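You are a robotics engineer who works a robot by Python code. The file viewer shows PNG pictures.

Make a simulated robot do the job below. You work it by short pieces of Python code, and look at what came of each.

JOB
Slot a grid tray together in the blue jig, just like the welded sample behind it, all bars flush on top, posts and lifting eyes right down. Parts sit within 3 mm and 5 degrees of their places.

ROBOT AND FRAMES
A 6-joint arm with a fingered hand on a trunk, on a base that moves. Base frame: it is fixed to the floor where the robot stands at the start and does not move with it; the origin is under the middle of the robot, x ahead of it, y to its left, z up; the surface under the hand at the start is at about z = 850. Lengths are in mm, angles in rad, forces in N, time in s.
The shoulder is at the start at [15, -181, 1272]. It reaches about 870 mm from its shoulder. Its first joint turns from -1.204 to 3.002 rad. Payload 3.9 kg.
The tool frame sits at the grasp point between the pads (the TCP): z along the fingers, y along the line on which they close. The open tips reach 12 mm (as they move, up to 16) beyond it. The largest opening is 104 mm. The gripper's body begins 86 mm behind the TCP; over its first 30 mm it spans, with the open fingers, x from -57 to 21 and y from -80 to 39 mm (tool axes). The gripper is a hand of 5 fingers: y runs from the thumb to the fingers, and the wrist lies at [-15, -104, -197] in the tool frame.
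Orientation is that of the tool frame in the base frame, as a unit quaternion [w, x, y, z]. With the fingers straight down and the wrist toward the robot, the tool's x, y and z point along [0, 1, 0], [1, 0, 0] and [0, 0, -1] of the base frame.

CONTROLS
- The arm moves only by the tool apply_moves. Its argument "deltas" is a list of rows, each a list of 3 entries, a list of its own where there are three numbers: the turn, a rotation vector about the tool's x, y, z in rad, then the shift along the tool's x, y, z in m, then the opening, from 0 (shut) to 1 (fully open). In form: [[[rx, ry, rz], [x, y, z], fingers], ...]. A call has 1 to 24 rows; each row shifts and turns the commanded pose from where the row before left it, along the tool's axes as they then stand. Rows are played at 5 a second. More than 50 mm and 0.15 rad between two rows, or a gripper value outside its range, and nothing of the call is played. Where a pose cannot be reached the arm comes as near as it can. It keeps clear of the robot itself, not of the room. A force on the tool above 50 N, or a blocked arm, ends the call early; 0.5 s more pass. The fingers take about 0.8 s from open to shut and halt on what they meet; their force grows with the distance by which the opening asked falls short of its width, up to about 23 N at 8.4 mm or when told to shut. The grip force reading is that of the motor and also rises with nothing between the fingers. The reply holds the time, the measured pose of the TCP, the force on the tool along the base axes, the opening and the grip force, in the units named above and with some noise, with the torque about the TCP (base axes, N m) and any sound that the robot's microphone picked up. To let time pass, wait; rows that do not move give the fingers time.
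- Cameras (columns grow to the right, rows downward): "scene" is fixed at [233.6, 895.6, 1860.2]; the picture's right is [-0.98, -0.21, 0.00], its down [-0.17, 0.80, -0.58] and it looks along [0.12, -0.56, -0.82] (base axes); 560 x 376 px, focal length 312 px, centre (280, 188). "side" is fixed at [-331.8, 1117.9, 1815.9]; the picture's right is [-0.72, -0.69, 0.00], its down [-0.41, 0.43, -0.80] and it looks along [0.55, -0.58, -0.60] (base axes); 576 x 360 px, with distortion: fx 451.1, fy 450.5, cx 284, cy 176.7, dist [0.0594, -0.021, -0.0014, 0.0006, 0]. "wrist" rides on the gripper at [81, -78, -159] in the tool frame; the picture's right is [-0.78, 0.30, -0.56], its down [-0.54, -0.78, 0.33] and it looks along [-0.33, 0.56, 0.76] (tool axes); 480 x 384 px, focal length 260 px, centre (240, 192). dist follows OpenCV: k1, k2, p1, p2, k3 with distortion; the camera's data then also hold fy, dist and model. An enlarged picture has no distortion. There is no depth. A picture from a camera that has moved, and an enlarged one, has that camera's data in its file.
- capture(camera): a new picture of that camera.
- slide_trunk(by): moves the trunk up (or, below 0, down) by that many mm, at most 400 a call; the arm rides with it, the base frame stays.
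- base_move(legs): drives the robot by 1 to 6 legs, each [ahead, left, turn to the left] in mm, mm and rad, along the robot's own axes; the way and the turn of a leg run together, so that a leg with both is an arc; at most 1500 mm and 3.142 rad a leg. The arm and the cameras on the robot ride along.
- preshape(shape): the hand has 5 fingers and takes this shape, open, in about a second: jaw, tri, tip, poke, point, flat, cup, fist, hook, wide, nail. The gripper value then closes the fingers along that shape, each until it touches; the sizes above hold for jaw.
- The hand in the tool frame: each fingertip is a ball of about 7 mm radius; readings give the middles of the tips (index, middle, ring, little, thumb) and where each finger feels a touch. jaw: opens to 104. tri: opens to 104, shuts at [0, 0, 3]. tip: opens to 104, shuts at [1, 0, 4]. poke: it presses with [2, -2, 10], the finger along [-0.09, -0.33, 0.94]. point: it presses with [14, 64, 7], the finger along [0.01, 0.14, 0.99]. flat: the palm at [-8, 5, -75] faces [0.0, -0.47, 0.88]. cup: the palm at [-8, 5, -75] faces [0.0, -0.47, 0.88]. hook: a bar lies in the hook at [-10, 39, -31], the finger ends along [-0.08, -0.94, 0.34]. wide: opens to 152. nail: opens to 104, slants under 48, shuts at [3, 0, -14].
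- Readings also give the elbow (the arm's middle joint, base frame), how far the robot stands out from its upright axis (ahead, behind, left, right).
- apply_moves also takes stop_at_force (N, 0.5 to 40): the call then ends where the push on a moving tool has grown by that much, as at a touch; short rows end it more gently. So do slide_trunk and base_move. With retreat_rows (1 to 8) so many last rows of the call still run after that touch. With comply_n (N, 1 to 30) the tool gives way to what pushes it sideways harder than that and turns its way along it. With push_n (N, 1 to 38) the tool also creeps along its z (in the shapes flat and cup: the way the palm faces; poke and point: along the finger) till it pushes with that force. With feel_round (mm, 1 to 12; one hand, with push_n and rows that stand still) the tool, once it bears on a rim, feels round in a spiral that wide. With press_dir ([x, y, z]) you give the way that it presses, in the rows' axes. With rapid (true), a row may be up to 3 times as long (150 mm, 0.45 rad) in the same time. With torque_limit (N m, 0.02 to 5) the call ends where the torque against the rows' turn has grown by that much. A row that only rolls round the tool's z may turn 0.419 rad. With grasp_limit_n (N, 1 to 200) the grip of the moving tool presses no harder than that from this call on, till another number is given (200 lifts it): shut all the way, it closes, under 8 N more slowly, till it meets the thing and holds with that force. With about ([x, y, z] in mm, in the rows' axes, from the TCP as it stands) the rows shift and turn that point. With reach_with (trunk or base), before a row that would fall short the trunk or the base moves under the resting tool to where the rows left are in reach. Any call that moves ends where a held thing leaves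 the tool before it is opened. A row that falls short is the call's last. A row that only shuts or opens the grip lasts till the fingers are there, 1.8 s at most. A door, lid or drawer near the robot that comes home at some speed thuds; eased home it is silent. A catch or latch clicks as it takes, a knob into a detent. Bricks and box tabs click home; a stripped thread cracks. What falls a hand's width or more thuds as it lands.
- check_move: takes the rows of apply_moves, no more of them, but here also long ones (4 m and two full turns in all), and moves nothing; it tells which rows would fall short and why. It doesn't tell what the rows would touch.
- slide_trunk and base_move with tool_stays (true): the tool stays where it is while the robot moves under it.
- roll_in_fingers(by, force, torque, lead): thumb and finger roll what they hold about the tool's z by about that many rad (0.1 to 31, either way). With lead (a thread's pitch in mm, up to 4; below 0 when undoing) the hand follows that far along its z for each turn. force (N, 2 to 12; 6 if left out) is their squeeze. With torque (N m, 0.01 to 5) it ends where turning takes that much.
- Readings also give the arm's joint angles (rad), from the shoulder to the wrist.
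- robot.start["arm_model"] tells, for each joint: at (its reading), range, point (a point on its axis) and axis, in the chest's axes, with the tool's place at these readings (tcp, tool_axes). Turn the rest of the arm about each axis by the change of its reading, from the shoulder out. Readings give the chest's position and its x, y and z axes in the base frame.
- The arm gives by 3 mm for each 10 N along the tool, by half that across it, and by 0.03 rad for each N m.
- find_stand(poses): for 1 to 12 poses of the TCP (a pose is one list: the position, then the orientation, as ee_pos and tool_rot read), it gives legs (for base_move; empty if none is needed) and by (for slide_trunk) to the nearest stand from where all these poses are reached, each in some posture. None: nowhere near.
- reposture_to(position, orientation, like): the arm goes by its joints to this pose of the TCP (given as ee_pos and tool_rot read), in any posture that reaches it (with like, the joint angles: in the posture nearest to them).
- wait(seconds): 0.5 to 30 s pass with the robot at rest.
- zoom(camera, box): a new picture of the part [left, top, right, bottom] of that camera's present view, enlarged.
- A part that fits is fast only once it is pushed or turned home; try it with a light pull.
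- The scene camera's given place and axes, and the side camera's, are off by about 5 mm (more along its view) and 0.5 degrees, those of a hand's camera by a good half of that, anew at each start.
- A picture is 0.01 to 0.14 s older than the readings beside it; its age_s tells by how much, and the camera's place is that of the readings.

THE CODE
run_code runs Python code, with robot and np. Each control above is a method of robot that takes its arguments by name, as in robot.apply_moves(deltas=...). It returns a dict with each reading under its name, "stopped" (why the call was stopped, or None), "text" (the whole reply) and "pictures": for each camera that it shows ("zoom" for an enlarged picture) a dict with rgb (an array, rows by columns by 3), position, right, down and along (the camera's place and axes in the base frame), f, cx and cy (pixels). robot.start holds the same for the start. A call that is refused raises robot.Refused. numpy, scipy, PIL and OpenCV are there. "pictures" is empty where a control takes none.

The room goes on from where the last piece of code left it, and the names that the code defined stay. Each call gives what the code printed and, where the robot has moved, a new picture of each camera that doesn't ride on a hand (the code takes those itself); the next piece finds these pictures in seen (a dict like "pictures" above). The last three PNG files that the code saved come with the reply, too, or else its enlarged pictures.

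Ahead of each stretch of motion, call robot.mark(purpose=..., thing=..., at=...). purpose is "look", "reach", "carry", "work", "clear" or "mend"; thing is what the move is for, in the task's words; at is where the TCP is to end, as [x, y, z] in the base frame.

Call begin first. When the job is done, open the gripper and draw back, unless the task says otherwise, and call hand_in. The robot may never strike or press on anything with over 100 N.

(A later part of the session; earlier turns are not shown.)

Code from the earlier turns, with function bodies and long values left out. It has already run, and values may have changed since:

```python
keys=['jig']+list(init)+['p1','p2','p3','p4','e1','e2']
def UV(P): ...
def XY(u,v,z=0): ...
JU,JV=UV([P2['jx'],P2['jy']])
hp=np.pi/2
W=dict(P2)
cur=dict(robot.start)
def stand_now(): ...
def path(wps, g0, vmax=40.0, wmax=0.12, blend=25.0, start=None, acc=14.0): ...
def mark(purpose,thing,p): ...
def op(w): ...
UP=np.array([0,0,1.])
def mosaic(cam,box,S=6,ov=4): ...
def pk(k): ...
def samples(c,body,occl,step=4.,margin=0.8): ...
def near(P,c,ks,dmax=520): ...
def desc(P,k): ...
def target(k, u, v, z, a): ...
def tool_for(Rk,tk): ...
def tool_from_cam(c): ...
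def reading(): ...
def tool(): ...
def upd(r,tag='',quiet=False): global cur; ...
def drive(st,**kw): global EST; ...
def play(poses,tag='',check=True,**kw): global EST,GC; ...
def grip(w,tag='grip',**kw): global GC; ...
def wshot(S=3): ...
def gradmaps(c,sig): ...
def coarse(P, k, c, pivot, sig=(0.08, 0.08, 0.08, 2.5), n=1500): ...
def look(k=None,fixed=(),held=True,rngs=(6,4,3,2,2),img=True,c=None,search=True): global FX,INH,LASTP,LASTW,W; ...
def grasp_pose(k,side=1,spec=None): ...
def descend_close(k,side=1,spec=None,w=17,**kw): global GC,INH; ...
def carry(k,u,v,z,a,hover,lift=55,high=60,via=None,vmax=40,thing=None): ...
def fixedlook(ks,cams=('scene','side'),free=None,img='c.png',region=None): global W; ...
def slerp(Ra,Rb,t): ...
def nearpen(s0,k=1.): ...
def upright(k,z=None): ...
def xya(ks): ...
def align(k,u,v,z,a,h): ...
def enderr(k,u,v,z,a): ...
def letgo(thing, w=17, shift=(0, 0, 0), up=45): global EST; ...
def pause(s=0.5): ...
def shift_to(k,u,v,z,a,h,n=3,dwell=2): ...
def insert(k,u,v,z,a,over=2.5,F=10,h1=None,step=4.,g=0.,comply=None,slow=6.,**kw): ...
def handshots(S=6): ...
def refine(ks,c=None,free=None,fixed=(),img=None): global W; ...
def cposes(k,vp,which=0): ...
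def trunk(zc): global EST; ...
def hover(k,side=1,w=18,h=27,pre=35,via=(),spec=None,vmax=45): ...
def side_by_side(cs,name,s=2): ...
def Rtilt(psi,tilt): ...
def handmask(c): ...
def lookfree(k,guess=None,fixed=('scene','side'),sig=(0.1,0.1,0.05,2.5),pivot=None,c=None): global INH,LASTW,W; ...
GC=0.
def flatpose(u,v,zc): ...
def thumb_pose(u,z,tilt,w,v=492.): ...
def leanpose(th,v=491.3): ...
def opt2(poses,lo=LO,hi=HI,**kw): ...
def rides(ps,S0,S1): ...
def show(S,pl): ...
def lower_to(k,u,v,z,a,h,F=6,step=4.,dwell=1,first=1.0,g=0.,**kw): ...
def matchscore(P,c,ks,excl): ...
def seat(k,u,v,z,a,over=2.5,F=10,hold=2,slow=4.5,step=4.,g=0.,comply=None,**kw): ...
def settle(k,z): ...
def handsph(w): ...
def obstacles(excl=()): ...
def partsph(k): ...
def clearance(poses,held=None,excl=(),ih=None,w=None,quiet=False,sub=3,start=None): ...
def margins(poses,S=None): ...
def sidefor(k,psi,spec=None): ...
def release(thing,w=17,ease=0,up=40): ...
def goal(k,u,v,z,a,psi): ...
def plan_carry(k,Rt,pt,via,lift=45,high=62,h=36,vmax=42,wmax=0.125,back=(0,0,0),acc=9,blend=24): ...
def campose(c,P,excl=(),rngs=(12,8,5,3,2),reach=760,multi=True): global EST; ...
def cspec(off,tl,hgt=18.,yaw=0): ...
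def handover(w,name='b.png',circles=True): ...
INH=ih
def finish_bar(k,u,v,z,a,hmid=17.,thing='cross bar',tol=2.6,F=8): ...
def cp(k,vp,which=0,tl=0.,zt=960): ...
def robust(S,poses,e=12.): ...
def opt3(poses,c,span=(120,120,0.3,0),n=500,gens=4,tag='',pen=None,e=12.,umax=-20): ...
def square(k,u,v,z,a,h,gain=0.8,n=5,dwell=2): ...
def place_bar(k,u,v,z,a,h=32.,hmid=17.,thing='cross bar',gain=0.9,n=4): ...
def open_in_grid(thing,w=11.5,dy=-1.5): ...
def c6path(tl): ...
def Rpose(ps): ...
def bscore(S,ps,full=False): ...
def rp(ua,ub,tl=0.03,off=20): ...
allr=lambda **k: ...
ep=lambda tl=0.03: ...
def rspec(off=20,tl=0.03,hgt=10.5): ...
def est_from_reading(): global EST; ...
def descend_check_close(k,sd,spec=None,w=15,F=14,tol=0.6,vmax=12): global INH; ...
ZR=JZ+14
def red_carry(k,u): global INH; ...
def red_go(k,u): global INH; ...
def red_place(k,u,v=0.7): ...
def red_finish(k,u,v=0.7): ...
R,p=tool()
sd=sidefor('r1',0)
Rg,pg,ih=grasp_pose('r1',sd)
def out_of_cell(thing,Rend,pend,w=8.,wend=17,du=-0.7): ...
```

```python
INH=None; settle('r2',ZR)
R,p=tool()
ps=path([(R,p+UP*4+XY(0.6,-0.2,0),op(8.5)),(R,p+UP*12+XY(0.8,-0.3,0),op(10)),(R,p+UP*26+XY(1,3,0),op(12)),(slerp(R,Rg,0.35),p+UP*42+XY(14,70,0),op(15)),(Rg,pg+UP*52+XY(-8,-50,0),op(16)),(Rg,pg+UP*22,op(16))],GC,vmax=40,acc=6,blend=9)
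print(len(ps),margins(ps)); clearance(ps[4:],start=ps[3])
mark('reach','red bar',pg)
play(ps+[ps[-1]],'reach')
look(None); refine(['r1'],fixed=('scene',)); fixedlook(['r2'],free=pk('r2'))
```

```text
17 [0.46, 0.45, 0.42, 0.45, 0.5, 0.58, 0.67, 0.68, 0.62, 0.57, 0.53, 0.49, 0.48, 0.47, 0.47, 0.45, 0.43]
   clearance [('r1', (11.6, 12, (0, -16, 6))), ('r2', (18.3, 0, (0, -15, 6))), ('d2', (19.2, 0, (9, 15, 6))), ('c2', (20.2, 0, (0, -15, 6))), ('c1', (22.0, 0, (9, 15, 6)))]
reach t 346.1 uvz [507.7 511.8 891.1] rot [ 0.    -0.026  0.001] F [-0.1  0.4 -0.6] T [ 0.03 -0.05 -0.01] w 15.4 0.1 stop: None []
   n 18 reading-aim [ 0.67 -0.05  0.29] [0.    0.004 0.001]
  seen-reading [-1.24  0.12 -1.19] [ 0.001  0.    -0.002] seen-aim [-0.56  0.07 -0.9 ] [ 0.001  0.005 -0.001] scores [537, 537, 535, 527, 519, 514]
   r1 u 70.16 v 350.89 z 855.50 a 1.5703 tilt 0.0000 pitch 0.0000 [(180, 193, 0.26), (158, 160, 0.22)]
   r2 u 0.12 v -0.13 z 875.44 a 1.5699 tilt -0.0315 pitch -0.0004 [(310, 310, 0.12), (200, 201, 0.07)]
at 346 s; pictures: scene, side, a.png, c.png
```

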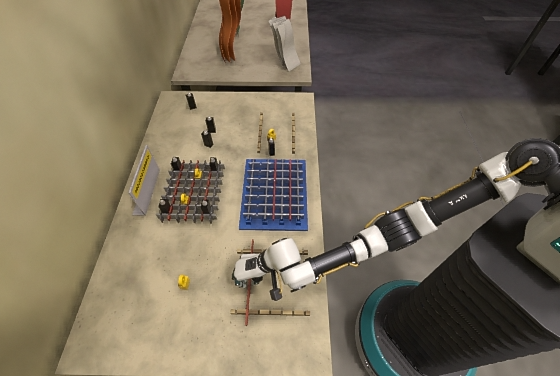

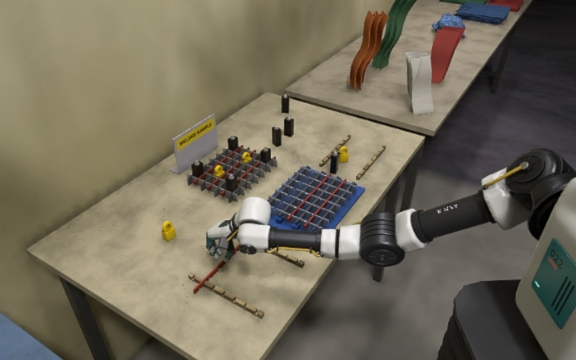

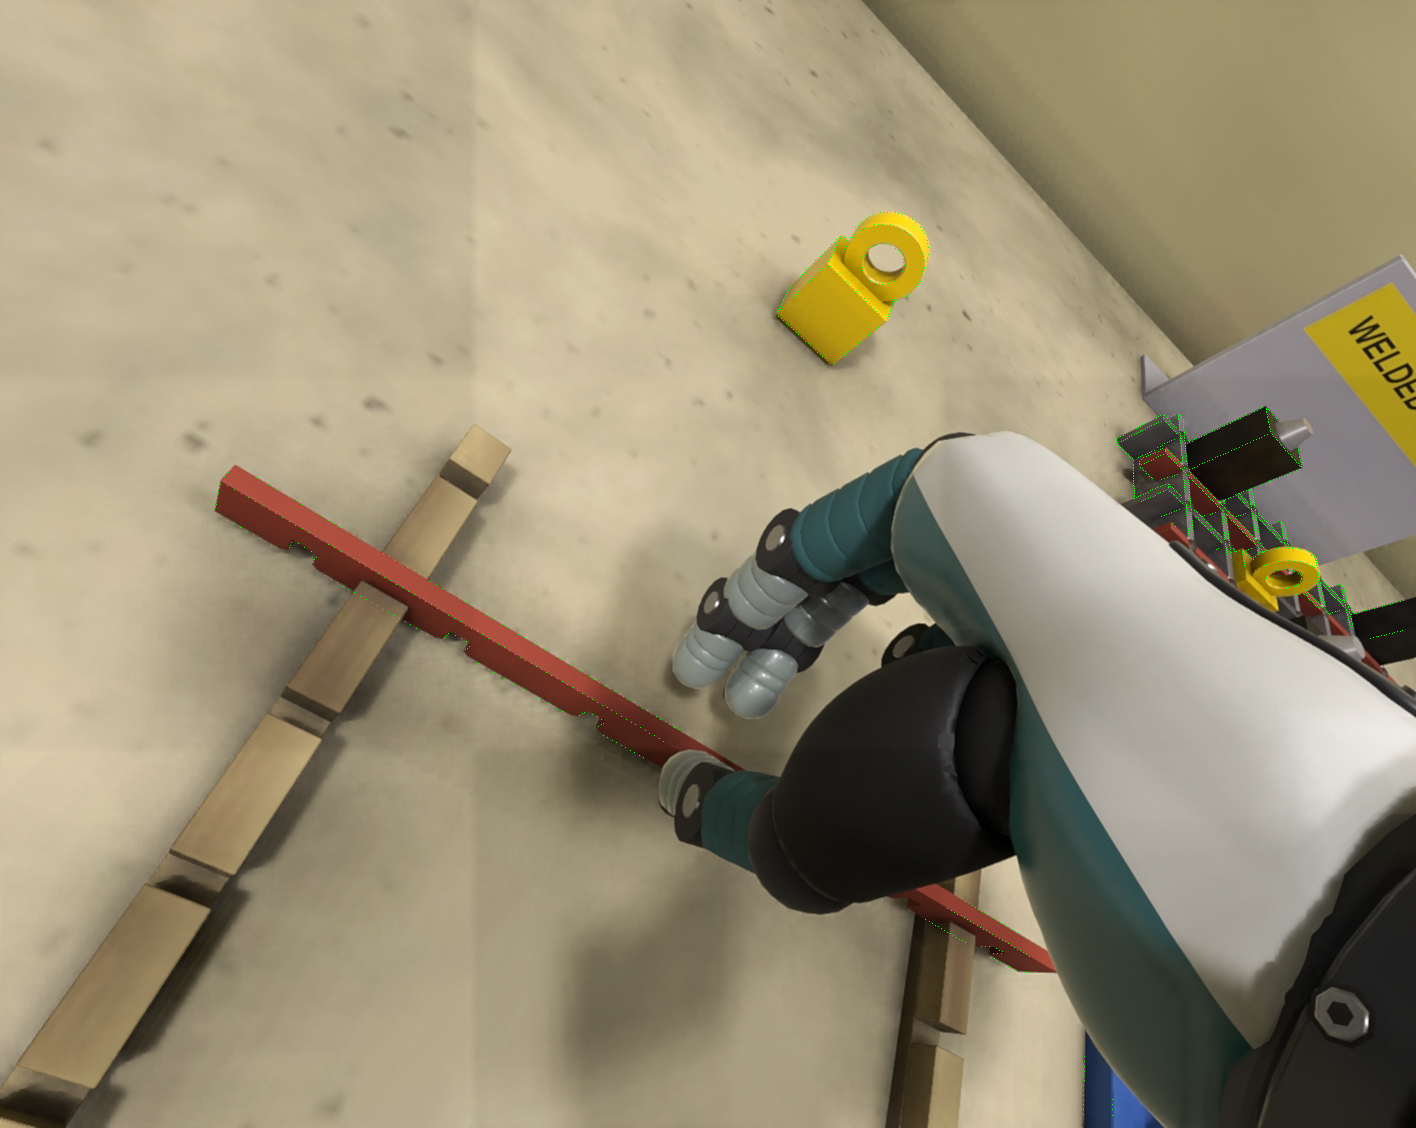

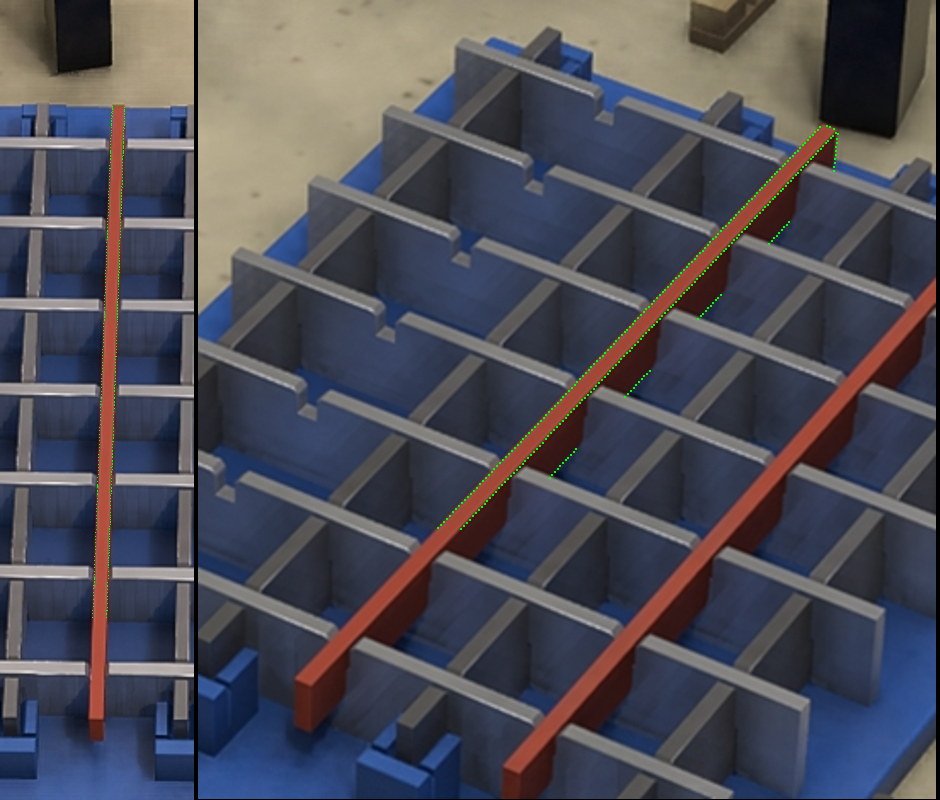

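```python
settle('r2',ZR); W['r2.x'],W['r2.y']=XY(JU+0.1,JV+0.4,0)[:2]
descend_check_close('r1',sd)
look('r1');
```

```text
descend t 347.4 uvz [508.5 512.2 869.1] rot [ 0.001 -0.033  0.002] F [-0.3 -0.6 -0.1] T [ 0.   -0.04 -0.02] w 15.4 0.1 stop: None []
   n 5 reading-aim [1.49 0.36 0.29] [ 0.001 -0.003  0.002]
  seen-reading [-1.74 -0.24 -0.49] [-0.     0.001 -0.004] seen-aim [-0.26  0.12 -0.2 ] [ 0.001 -0.002 -0.001] scores [602, 602, 601, 601, 600, 522]
   error [-0.26  0.12 -0.2 ]
close t 348.9 uvz [508.1 512.3 869.4] rot [ 0.001 -0.036  0.001] F [2.1 0.2 0.7] T [ 0.06 -0.03 -0.02] w 0.4 14.2 stop: None []
   n 1 reading-aim [1.35 0.31 0.79] [ 0.    -0.004  0.002]
   tips [[8.1, 5.5, 5.6], [-9.2, 6.2, 3.8], [-25.7, -7.5, -61.9], [-36.4, -7.6, -67.0], [0.4, -9.1, 2.6]] touch [[8.3, 0.2, 4.7], [-9.2, 0.9, 3.7], None, None, [0.1, -4.0, 2.9]]
  seen-reading [-0.78  0.55 -0.33] [ 0.001  0.003 -0.004] seen-aim [0.57 0.87 0.46] [ 0.001 -0.001 -0.001] scores [522, 522, 521, 521, 521, 520]
  wrist: r1 u 69.67 v 351.09 z 855.87 a 1.5669 tilt -0.0008 pitch 0.0053 [(153, 166, 0.15)]
  in hand [-20.62  -1.59  13.12] up [ 0.007  0.032 -1.   ] along [1.    0.001 0.007]
at 349 s; pictures: scene, side, a.png
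```

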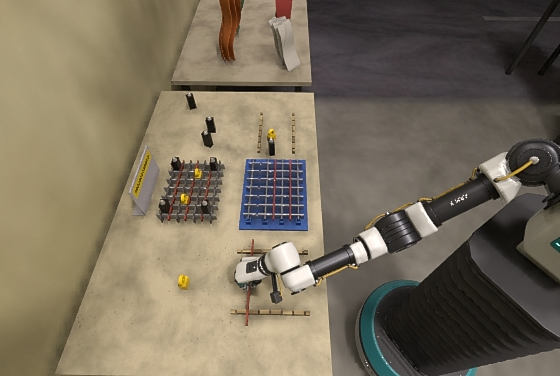

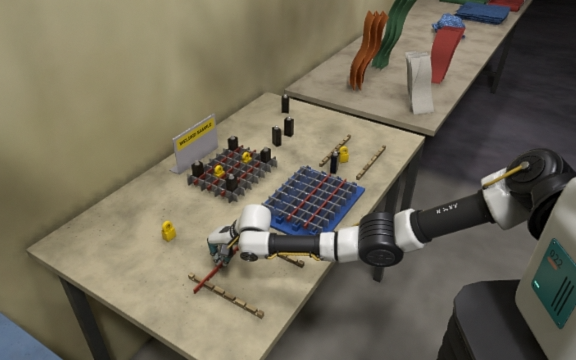

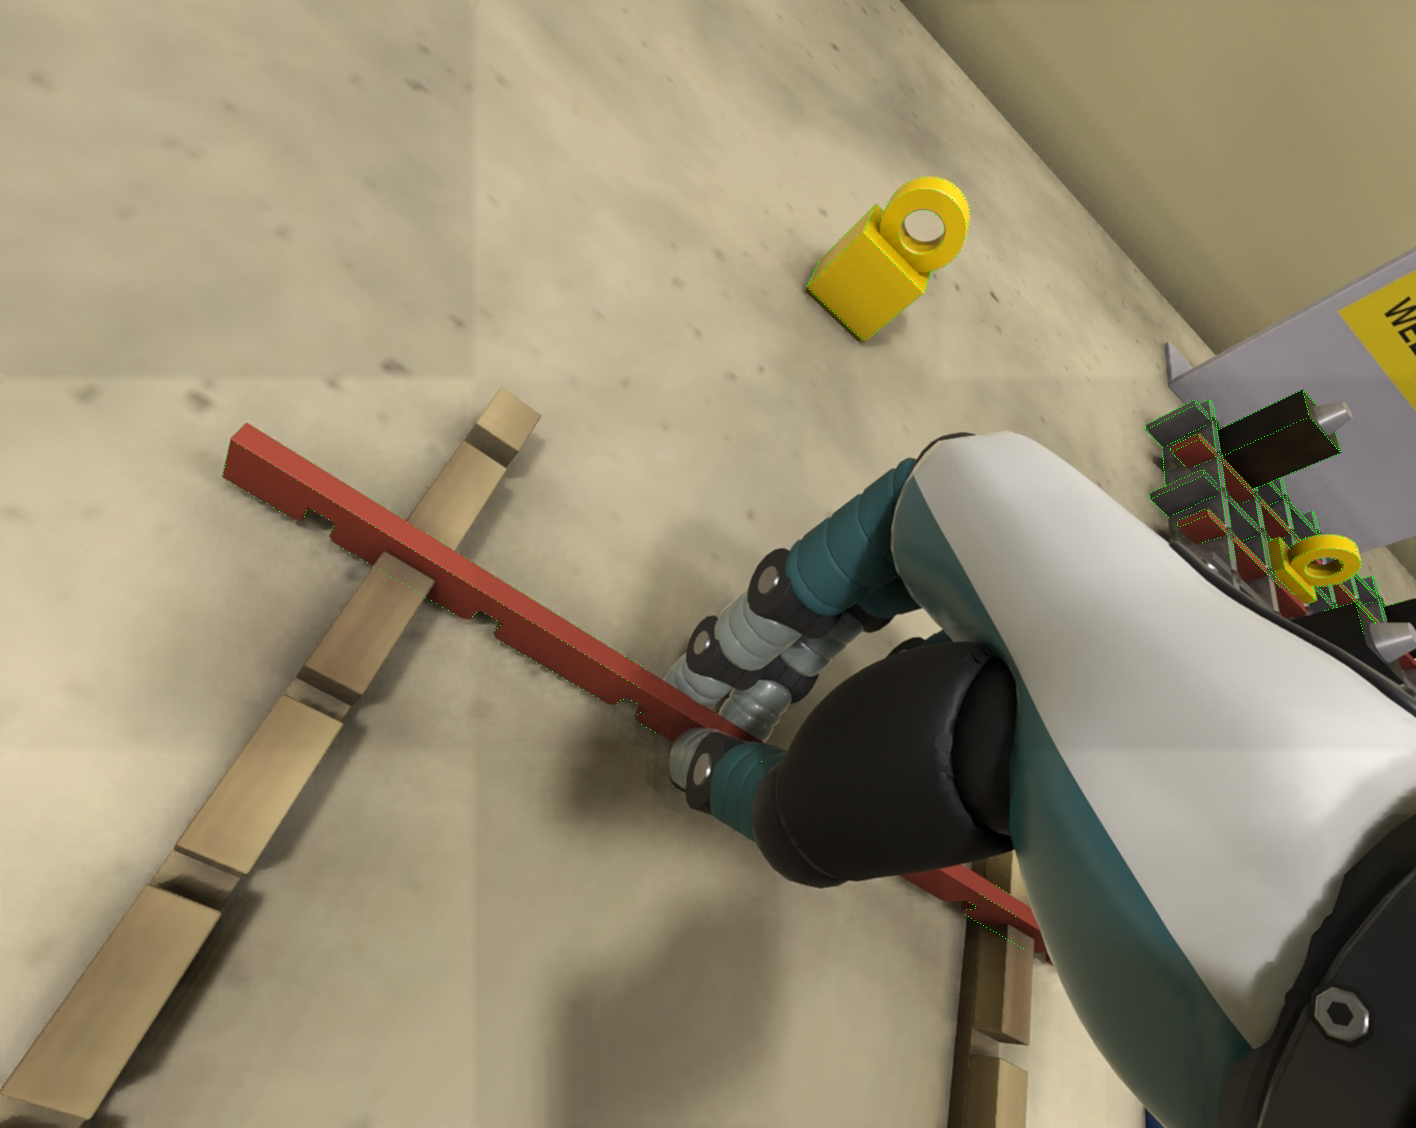

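```python
red_go('r1',60.1)
```

```text
expected in hand [-19.35  -0.87  15.09] [-0.11   0.069 -0.992] [ 0.993 -0.037 -0.113]
19 [0.32, 0.34, 0.37, 0.44, 0.47, 0.48, 0.51, 0.54, 0.58, 0.61, 0.65, 0.66, 0.6, 0.55, 0.51, 0.48, 0.45, 0.43, 0.42]
   clearance [('c7', (12.0, 15, 'part')), ('c1', (12.0, 15, 'part')), ('c2', (12.0, 15, 'part')), ('c3', (12.0, 15, 'part')), ('c4', (12.0, 15, 'part'))]
carry t 353.7 uvz [499.5 161.7 917. ] rot [-0.117 -0.066 -0.032] F [ 0.4  1.5 -1.9] T [ 0.03 -0.01  0.02] w 0.4 14.1 stop: None []
   n 20 reading-aim [ 2.21 -0.99  1.02] [-0.005  0.002  0.009]
[[8.1, 5.5, 5.6], [-9.4, 5.9, 3.6], [-25.6, -3.7, -66.2], [-37.3, -5.0, -71.0], [-1.2, -8.9, 2.8]]
  seen-reading [-0.2   0.18 -1.86] [ 0.     0.    -0.004] seen-aim [ 2.02 -0.81 -0.84] [-0.005  0.002  0.005] scores [1619, 1618, 1616, 1604, 1603, 1533]
  wrist: r1 u 60.93 v -0.92 z 902.82 a 1.5467 tilt 0.0127 pitch 0.0357 [(185, 188, 0.14)]
  all:   r1 u 60.80 v -0.98 z 902.99 a 1.5484 tilt 0.0140 pitch 0.0330 [(184, 187, 0.14), (145, 147, 0.19), (141, 147, 0.21)]
  in hand [-20.17  -2.19  14.47] up [-0.083  0.081 -0.993] along [ 0.996 -0.012 -0.084]
   end errors [[-1.96, -1.48, 31.85], [3.37, -1.67, 23.93]]
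at 354 s; pictures: scene, side, a.png, b.png
```

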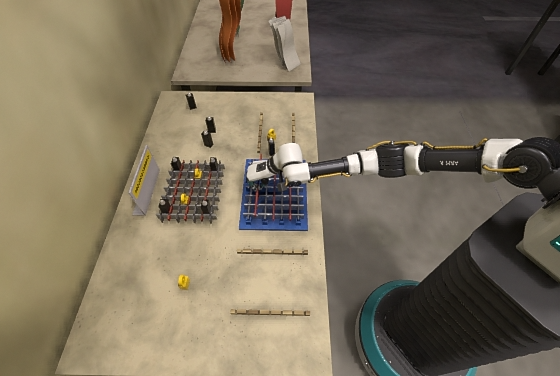

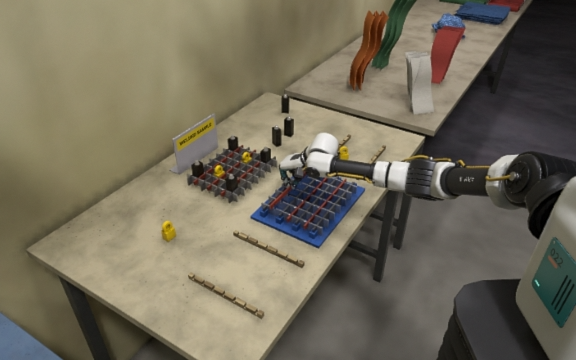

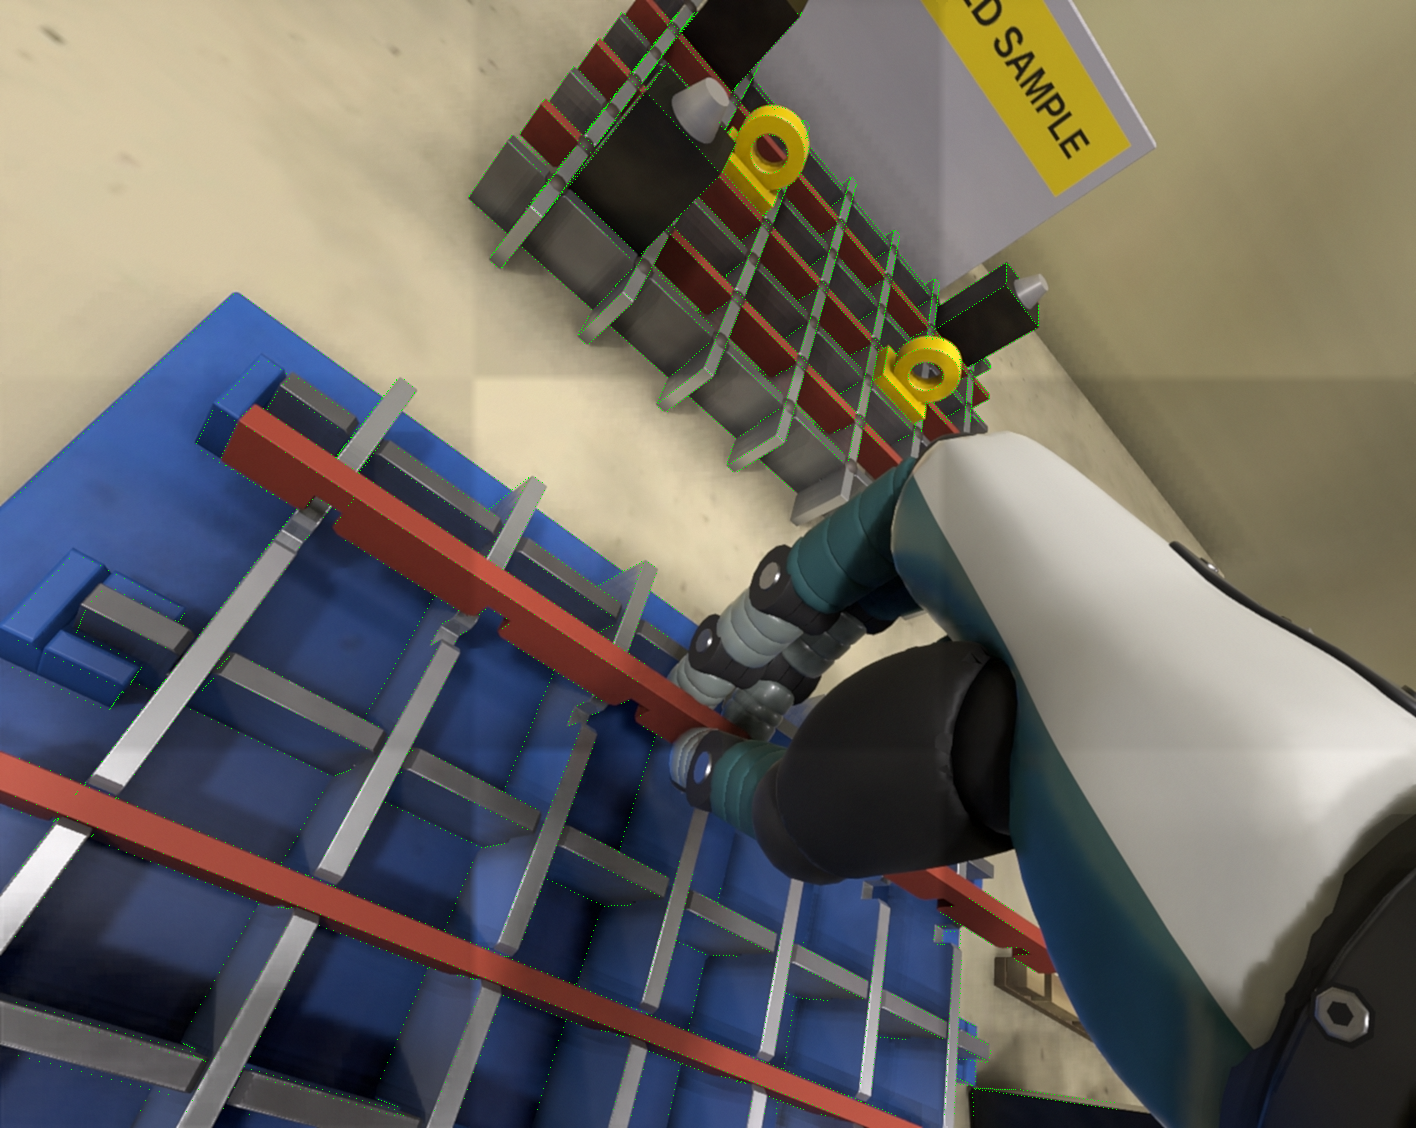

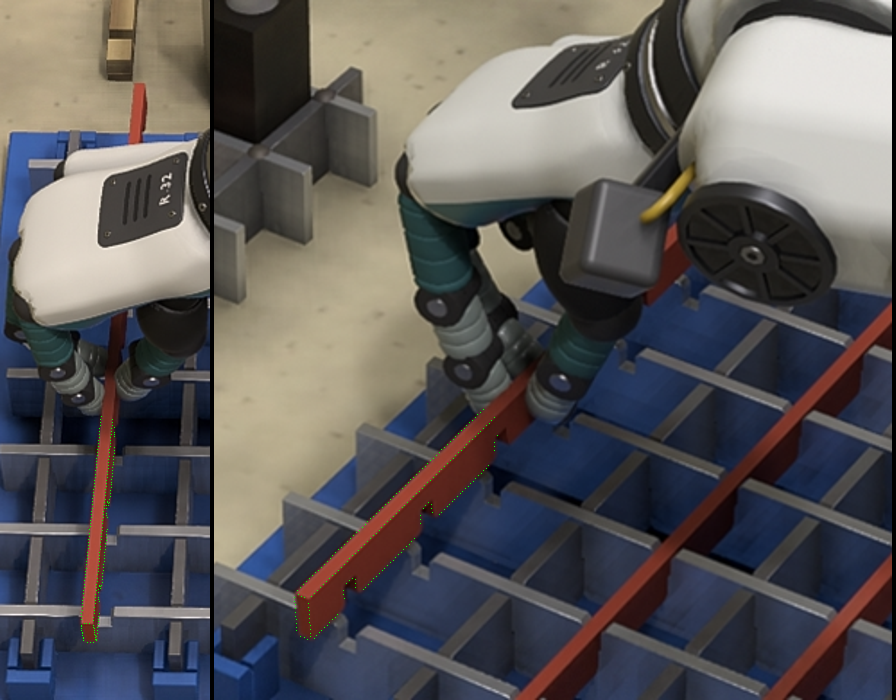

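```python
red_place('r1',60.2)
```

```text
[[67.7, 29.5, 882.2], [67.6, 12.2, 885.7], [52.9, 20.7, 884.6]]
align t 355.0 uvz [497.6 163.6 908.9] rot [-0.083 -0.082 -0.016] F [-0.2  0.2 -2.2] T [0.01 0.01 0.05] w 0.4 14.2 stop: None []
   n 6 reading-aim [-0.46  0.41  1.92] [ 0.    -0.002  0.001]
   tips [[8.7, 5.0, 5.5], [-9.4, 5.9, 3.6], [-25.6, -3.7, -66.2], [-37.3, -5.0, -71.0], [-1.2, -8.9, 2.8]]
  seen-reading [-0.48 -0.89 -0.94] [-0.001 -0.001 -0.003] seen-aim [-0.94 -0.49  0.98] [-0.    -0.003 -0.002] scores [1599, 1599, 1598, 1596, 1574, 1515]
  wrist: r1 u 59.39 v 0.13 z 895.13 a 1.5713 tilt 0.0020 pitch 0.0148 [(169, 173, 0.18)]
  all:   r1 u 59.32 v 0.02 z 895.19 a 1.5726 tilt 0.0034 pitch 0.0126 [(166, 169, 0.16), (144, 145, 0.2), (139, 145, 0.28)]
  in hand [-20.37  -2.11  14.39] up [-0.07   0.086 -0.994] along [ 0.997 -0.019 -0.072]
   end errors [[-0.66, -0.67, 21.6], [-1.1, -0.69, 18.57]]
not yet
at 355 s; pictures: scene, side, a.png, b.png
```

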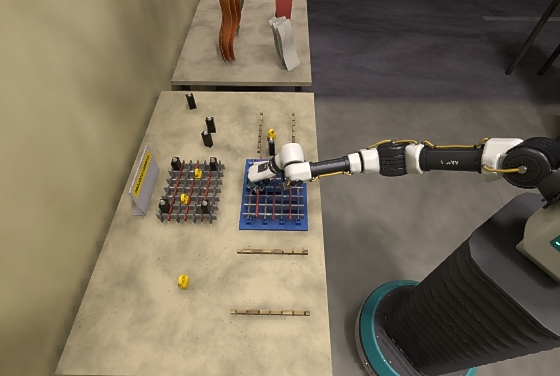

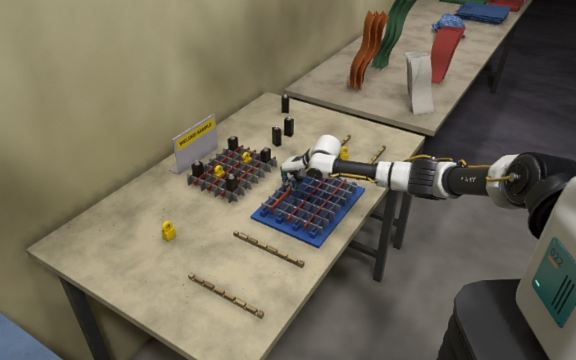

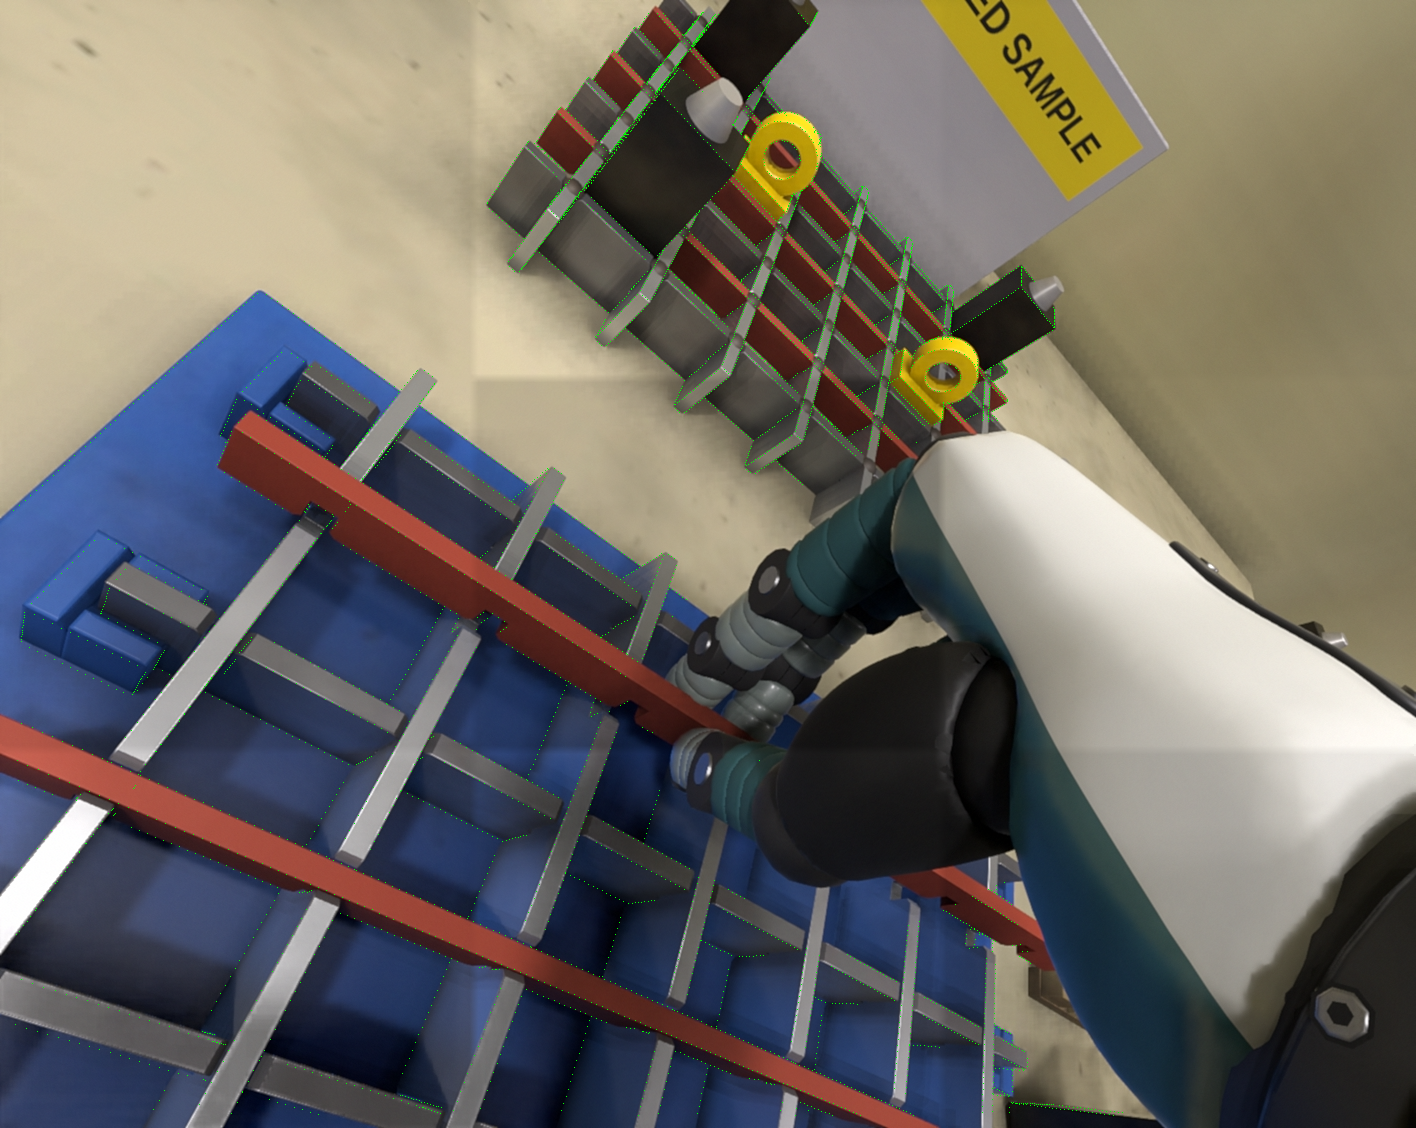

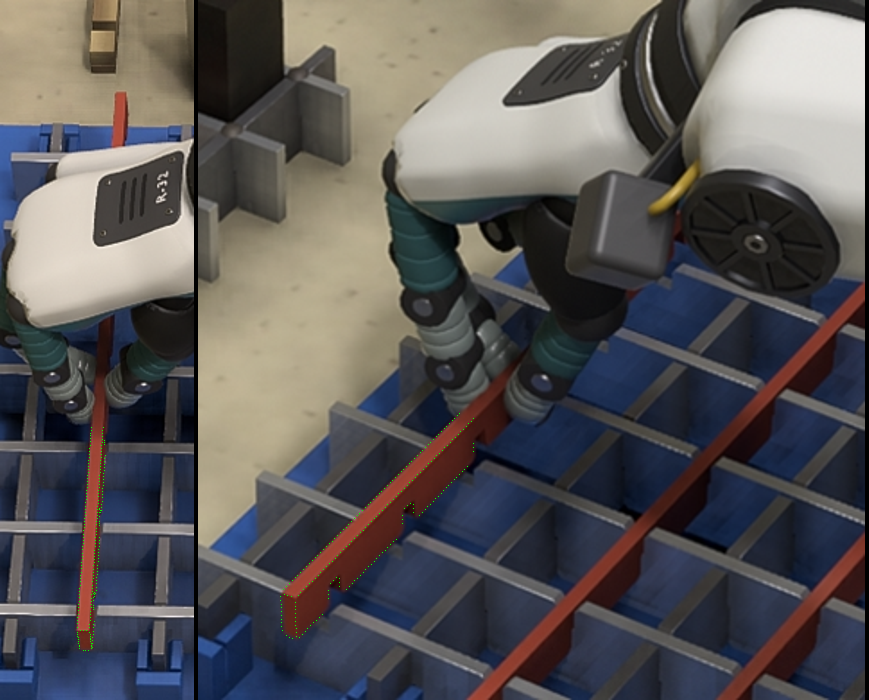

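```python
red_finish('r1',60.2)
```

```text
lower t 356.6 uvz [499.5 163.4 898.8] rot [-0.07  -0.089 -0.016] F [-1.4  0.4 -1. ] T [ 0.02  0.02 -0.03] w 0.4 14.7 stop: None []
   n 6 reading-aim [1.51 0.21 0.65] [ 0.002 -0.003  0.006]
   tips [[8.7, 5.0, 5.5], [-9.4, 5.9, 3.6], [-25.6, -3.7, -66.2], [-37.3, -5.0, -71.0], [-1.2, -8.9, 2.8]]
  seen-reading [-0.52  0.36 -0.88] [ 0.     0.    -0.004] seen-aim [ 0.99  0.57 -0.24] [ 0.002 -0.003  0.002] scores [1533, 1532, 1531, 1531, 1510, 1444]
  wrist: r1 u 60.82 v 1.25 z 884.61 a 1.5702 tilt 0.0143 pitch -0.0043 [(168, 171, 0.15)]
  all:   r1 u 60.60 v 1.21 z 884.95 a 1.5722 tilt 0.0141 pitch -0.0075 [(170, 173, 0.15), (144, 146, 0.14), (136, 142, 0.2)]
  in hand [-20.48  -2.75  14.21] up [-0.075  0.103 -0.992] along [ 0.997 -0.018 -0.078]
   end errors [[0.56, 0.51, 8.95], [0.24, 0.5, 10.74]]
[[7.5, 1.6, 3.5], [-10.6, 1.2, 2.5], None, None, [-0.8, -3.8, 2.8]]
seat t 358.7 uvz [497.9 163.3 888.9] rot [-0.076 -0.096 -0.016] F [ 1.7 -0.5  1.6] T [ 0.04 -0.06  0.02] w 0.4 14.2 stop: None []
   n 9 reading-aim [-0.58 -0.04  2.97] [0.001 0.006 0.006]
   tips [[8.7, 5.0, 5.5], [-9.4, 5.9, 3.6], [-25.6, -3.7, -66.2], [-37.3, -5.0, -71.0], [-0.8, -9.7, 1.9]]
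  seen-reading [ 0.62  0.11 -0.81] [-0.001 -0.002 -0.004] seen-aim [0.04 0.07 2.15] [-0.     0.004  0.002] scores [1471, 1470, 1469, 1463, 1461, 1418]
  wrist: r1 u 60.56 v 0.87 z 875.14 a 1.5709 tilt -0.0060 pitch 0.0006 [(150, 151, 0.17)]
  all:   r1 u 60.34 v 0.78 z 875.55 a 1.5733 tilt -0.0089 pitch -0.0031 [(152, 153, 0.13), (132, 133, 0.15), (125, 126, 0.26)]
  in hand [-20.49  -2.61  13.94] up [-0.079  0.09  -0.993] along [ 0.997 -0.019 -0.081]
   end errors [[0.44, 0.08, 0.08], [-0.16, 0.08, 0.82]]
[[7.9, 0.9, 3.8], [-10.2, 1.0, 2.8], None, None, [-1.4, -3.9, 2.3]]
at 359 s; pictures: scene, side, a.png, b.png
```

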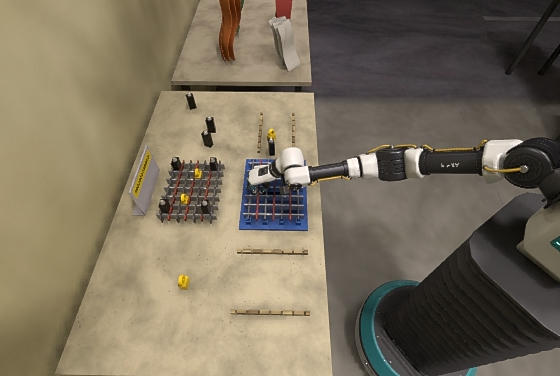

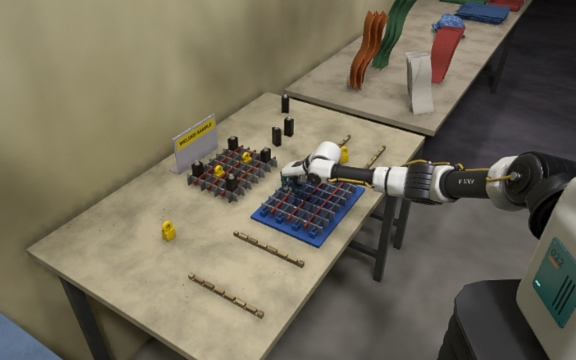

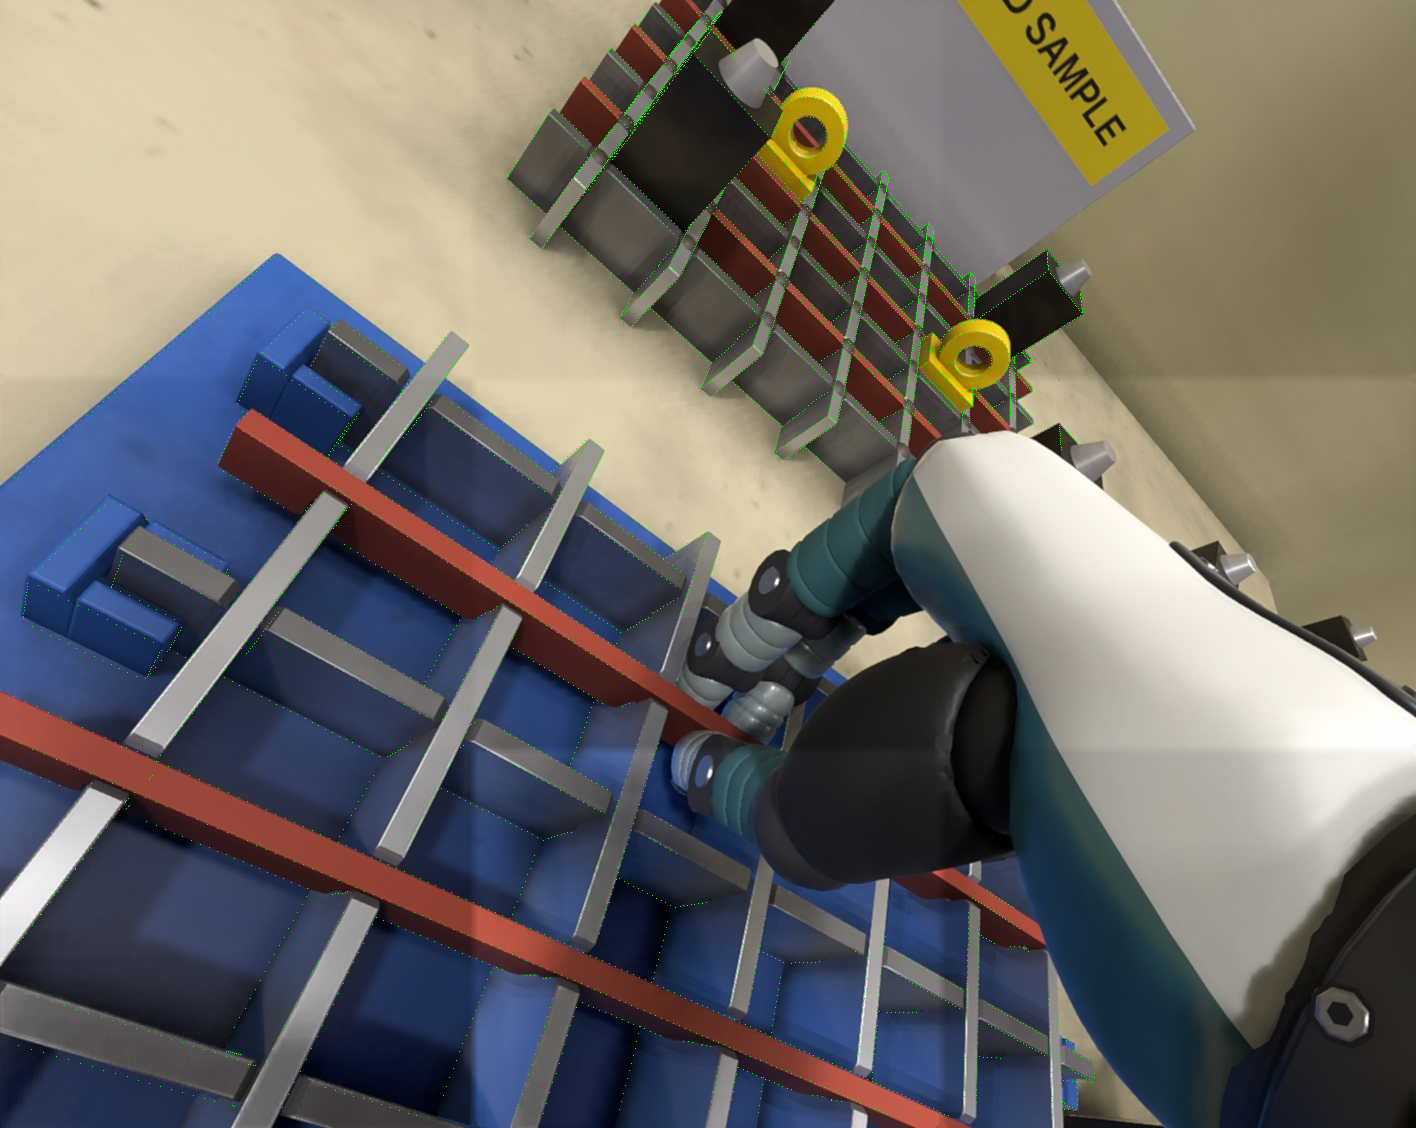

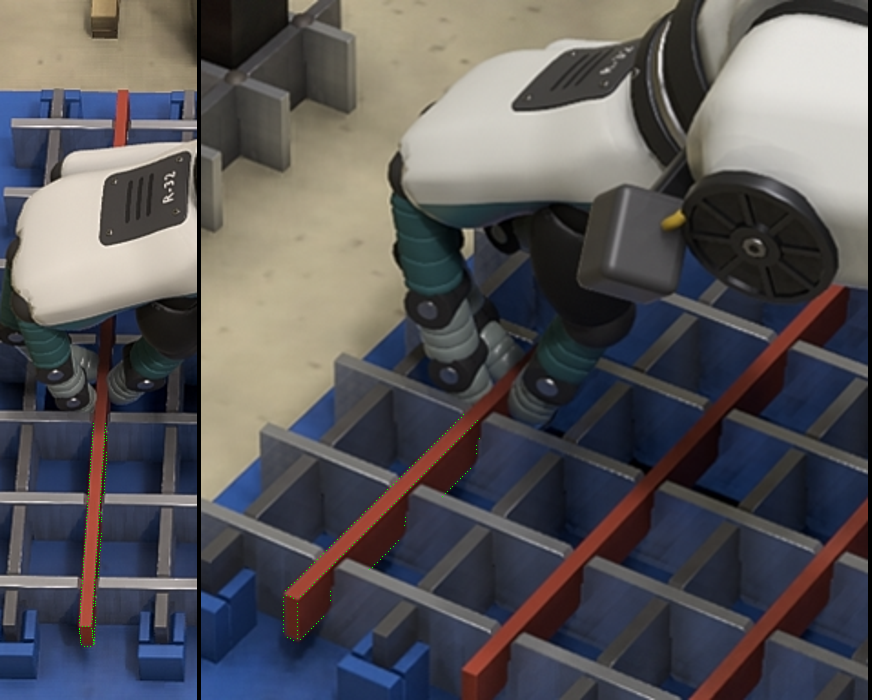

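```python
import time
def uvk(k): return tuple(UV([W[k+'.x'],W[k+'.y']])[:2])
def wrap(a): return (a+np.pi)%(2*np.pi)-np.pi
def job(k,psi0,cell,psi1,tl=0.06,ro=0.,zg=911,zt=985,mid=True):
    u,v=uvk(k); A=np.array([u,v,zt,psi0,tl,ro]); B=np.array([JU+cell[0],JV+cell[1],zt,psi1,tl,ro])
    L=[(u,v,zg,psi0,tl,ro),tuple(A),(B[0],B[1],zg+11,psi1,tl,ro),tuple(B)]
    if mid: L+=[tuple(A+(B-A)*t) for t in(0.33,0.66)]
    return L
t0=time.time()
for ro in(0,-0.4,0.4):
  for tl in (0.08,0.25):
    opt3(job('e1',-0.05,(15,60),0,tl,ro),(-170,500,0.6,1280),span=(150,300,0.8,60),tag=f'e1 ro{ro} tl{tl}')
print(time.time()-t0)
opt3(job('e1',-0.05,(15,60),0)[:2],(-170,500,0.6,1329),span=(150,300,0.8,0),tag='e1 only')
opt3(job('e1',-0.05,(15,60),0)[2:4]+job('e2',-0.738,(-15,-60),0),(-300,200,0.3,1329),span=(200,300,0.8,0),tag='e1 put + e2')
opt3(job('e2',-0.738,(-15,-60),0),(-300,200,0.3,1329),span=(200,300,0.8,0),tag='e2')
print(time.time()-t0)
```

```text
e1 ro0 tl0.08 [-195.67  548.6     1.19 1236.4 ] -0.431 [716.12 509.24 911.    -0.05   0.08   0.  ]
   e1 ro0 tl0.25 [ -56.95  439.74    0.25 1228.07] -0.003 [628.77 407.58 985.    -0.03   0.25   0.  ]
   e1 ro-0.4 tl0.08 [ -84.08  752.61    0.06 1288.78] -1.0 [716.12 509.24 911.    -0.05   0.08  -0.4 ]
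   e1 ro-0.4 tl0.25 [ -33.93  645.39   -0.04 1220.  ] -0.0 [628.77 407.58 985.    -0.03   0.25  -0.4 ]
   e1 ro0.4 tl0.08 [-137.45  702.32    1.06 1269.81] -0.957 [716.12 509.24 911.    -0.05   0.08   0.4 ]
   e1 ro0.4 tl0.25 [ -20.    792.      0.1  1282.91] 0.171 [716.12 509.24 911.    -0.05   0.25   0.4 ]
9.448129415512085
   e1 only [ -93.51  620.07    0.86 1329.  ] 0.528 [716.12 509.24 911.    -0.05   0.06   0.  ]
   e1 put + e2 [-324.35  107.67    0.79 1329.  ] 0.429 [451.41 201.19 922.     0.     0.06   0.  ]
   e2 [-130.27  419.12    0.18 1329.  ] 0.526 [421.41  81.19 922.     0.     0.06   0.  ]
29.1005277633667
at 359 s; pictures: none, as the robot has not moved
```

```python
t0=time.time()
base=job('e1',-0.05,(15,60),0)[2:4]+job('e2',-0.738,(-15,-60),0)
for cell in[(-75,100),(75,100),(-75,-100),(75,-100)]:
    opt3(base+job('p1',0.212,cell,0),(-250,250,0.45,1329),span=(150,250,0.5,0),tag=f'B+C+p1{cell}',n=400)
print(time.time()-t0)
```

```text
B+C+p1(-75, 100) [-341.27  110.02    0.82 1329.  ] 0.239 [455.31 -67.22 985.     0.21   0.06   0.  ]
   B+C+p1(75, 100) [-261.02  296.3     0.52 1329.  ] 0.334 [451.41 201.19 922.     0.     0.06   0.  ]
   B+C+p1(-75, -100) [-313.73  103.07    0.73 1329.  ] 0.389 [451.41 201.19 922.     0.     0.06   0.  ]
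   B+C+p1(75, -100) [-296.8    54.98    0.77 1329.  ] 0.358 [451.41 201.19 922.     0.     0.06   0.  ]
76.44272422790527
at 359 s; pictures: none, as the robot has not moved
```

```python
t0=time.time()
for cell in[(75,100),(-75,100),(75,-100),(-75,-100)]:
    for k,a,b in[('p2',-0.438,hp),('p2',1.133,0),('p3',0.06,hp),('p4',0.43,hp)]:
        opt3(job(k,a,cell,b),(-120,-150,0.9,1329),span=(120,350,0.7,0),tag=f'{k} {a} {cell}',n=300,gens=3)
print(time.time()-t0)
```

```text
p2 -0.438 (75, 100) [ -65.07 -188.86    1.21 1329.  ] 0.422 [586.72 122.5  985.     0.89   0.06   0.  ]
   p2 1.133 (75, 100) [ -60.08 -224.66    1.22 1329.  ] 0.147 [ 732.92 -107.88  985.      1.13    0.06    0.  ]
   p3 0.06 (75, 100) [ -95.43 -108.19    0.92 1329.  ] 0.396 [586.08  92.74 985.     1.06   0.06   0.  ]
   p4 0.43 (75, 100) [-158.52 -352.03    1.35 1329.  ] -1.0 [ 848.22 -354.92  911.      0.43    0.06    0.  ]
   p2 -0.438 (-75, 100) [ -53.3  -331.42    1.43 1329.  ] 0.294 [487.72 122.5  985.     0.89   0.06   0.  ]
   p2 1.133 (-75, 100) [ -55.05 -293.33    1.3  1329.  ] 0.189 [ 732.92 -107.88  985.      1.13    0.06    0.  ]
   p3 0.06 (-75, 100) [-106.41 -321.12    1.27 1329.  ] 0.347 [487.08  92.74 985.     1.06   0.06   0.  ]
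   p4 0.43 (-75, 100) [-109.26 -398.95    0.8  1329.  ] -1.0 [ 848.22 -354.92  911.      0.43    0.06    0.  ]
   p2 -0.438 (75, -100) [ -53.33   64.31    0.65 1329.  ] 0.409 [511.41  41.19 922.     1.57   0.06   0.  ]
   p2 1.133 (75, -100) [ -43.08 -328.45    1.3  1329.  ] 0.149 [511.41  41.19 922.     0.     0.06   0.  ]
   p3 0.06 (75, -100) [ -51.23 -446.43    1.39 1329.  ] 0.461 [ 731.04 -195.42  985.      0.06    0.06    0.  ]
   p4 0.43 (75, -100) [-185.5   148.37    0.86 1329.  ] -1.0 [ 848.22 -354.92  911.      0.43    0.06    0.  ]
   p2 -0.438 (-75, -100) [ -77.26 -143.92    0.96 1329.  ] 0.152 [361.41  41.19 922.     1.57   0.06   0.  ]
   p2 1.133 (-75, -100) [ -58.26 -233.91    1.03 1329.  ] -0.33 [361.41  41.19 922.     0.     0.06   0.  ]
   p3 0.06 (-75, -100) [ -48.23 -497.75    1.39 1329.  ] 0.231 [361.41  41.19 922.     1.57   0.06   0.  ]
   p4 0.43 (-75, -100) [ -53.85 -283.35    1.26 1329.  ] -1.0 [ 848.22 -354.92  911.      0.43    0.06    0.  ]
53.80664563179016
at 359 s; pictures: none, as the robot has not moved
```

```python
t0=time.time()
for a in(0.43,2.0,-1.14):
    for tl in (0.06,0.2):
        opt3([(848.2,-354.9,911,a,tl),(840,-354.9,950,a,tl)],(-60,-300,0.9,1300),span=(60,450,1.0,50),tag=f'p4 {a} {tl}',n=2500,gens=3)
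print(time.time()-t0)
```

```text
p4 0.43 0.06 [ -76.29 -290.69    1.66 1313.31] -1.0 [ 848.2  -354.9   911.      0.43    0.06]
   p4 0.43 0.2 [ -20.   -414.29    1.07 1256.17] 0.372 [ 848.2  -354.9   911.      0.43    0.2 ]
   p4 2.0 0.06 [ -38.82   86.98    1.15 1330.02] -1.0 [ 848.2  -354.9   911.      2.      0.06]
   p4 2.0 0.2 [ -75.73 -259.72    1.19 1285.42] -1.0 [ 848.2 -354.9  911.     2.     0.2]
   p4 -1.14 0.06 [ -94.59 -649.59    0.53 1280.59] -1.0 [ 848.2  -354.9   911.     -1.14    0.06]
   p4 -1.14 0.2 [ -83.54   86.25    1.01 1279.86] -1.0 [ 848.2  -354.9   911.     -1.14    0.2 ]
7.040803670883179
at 359 s; pictures: none, as the robot has not moved
```

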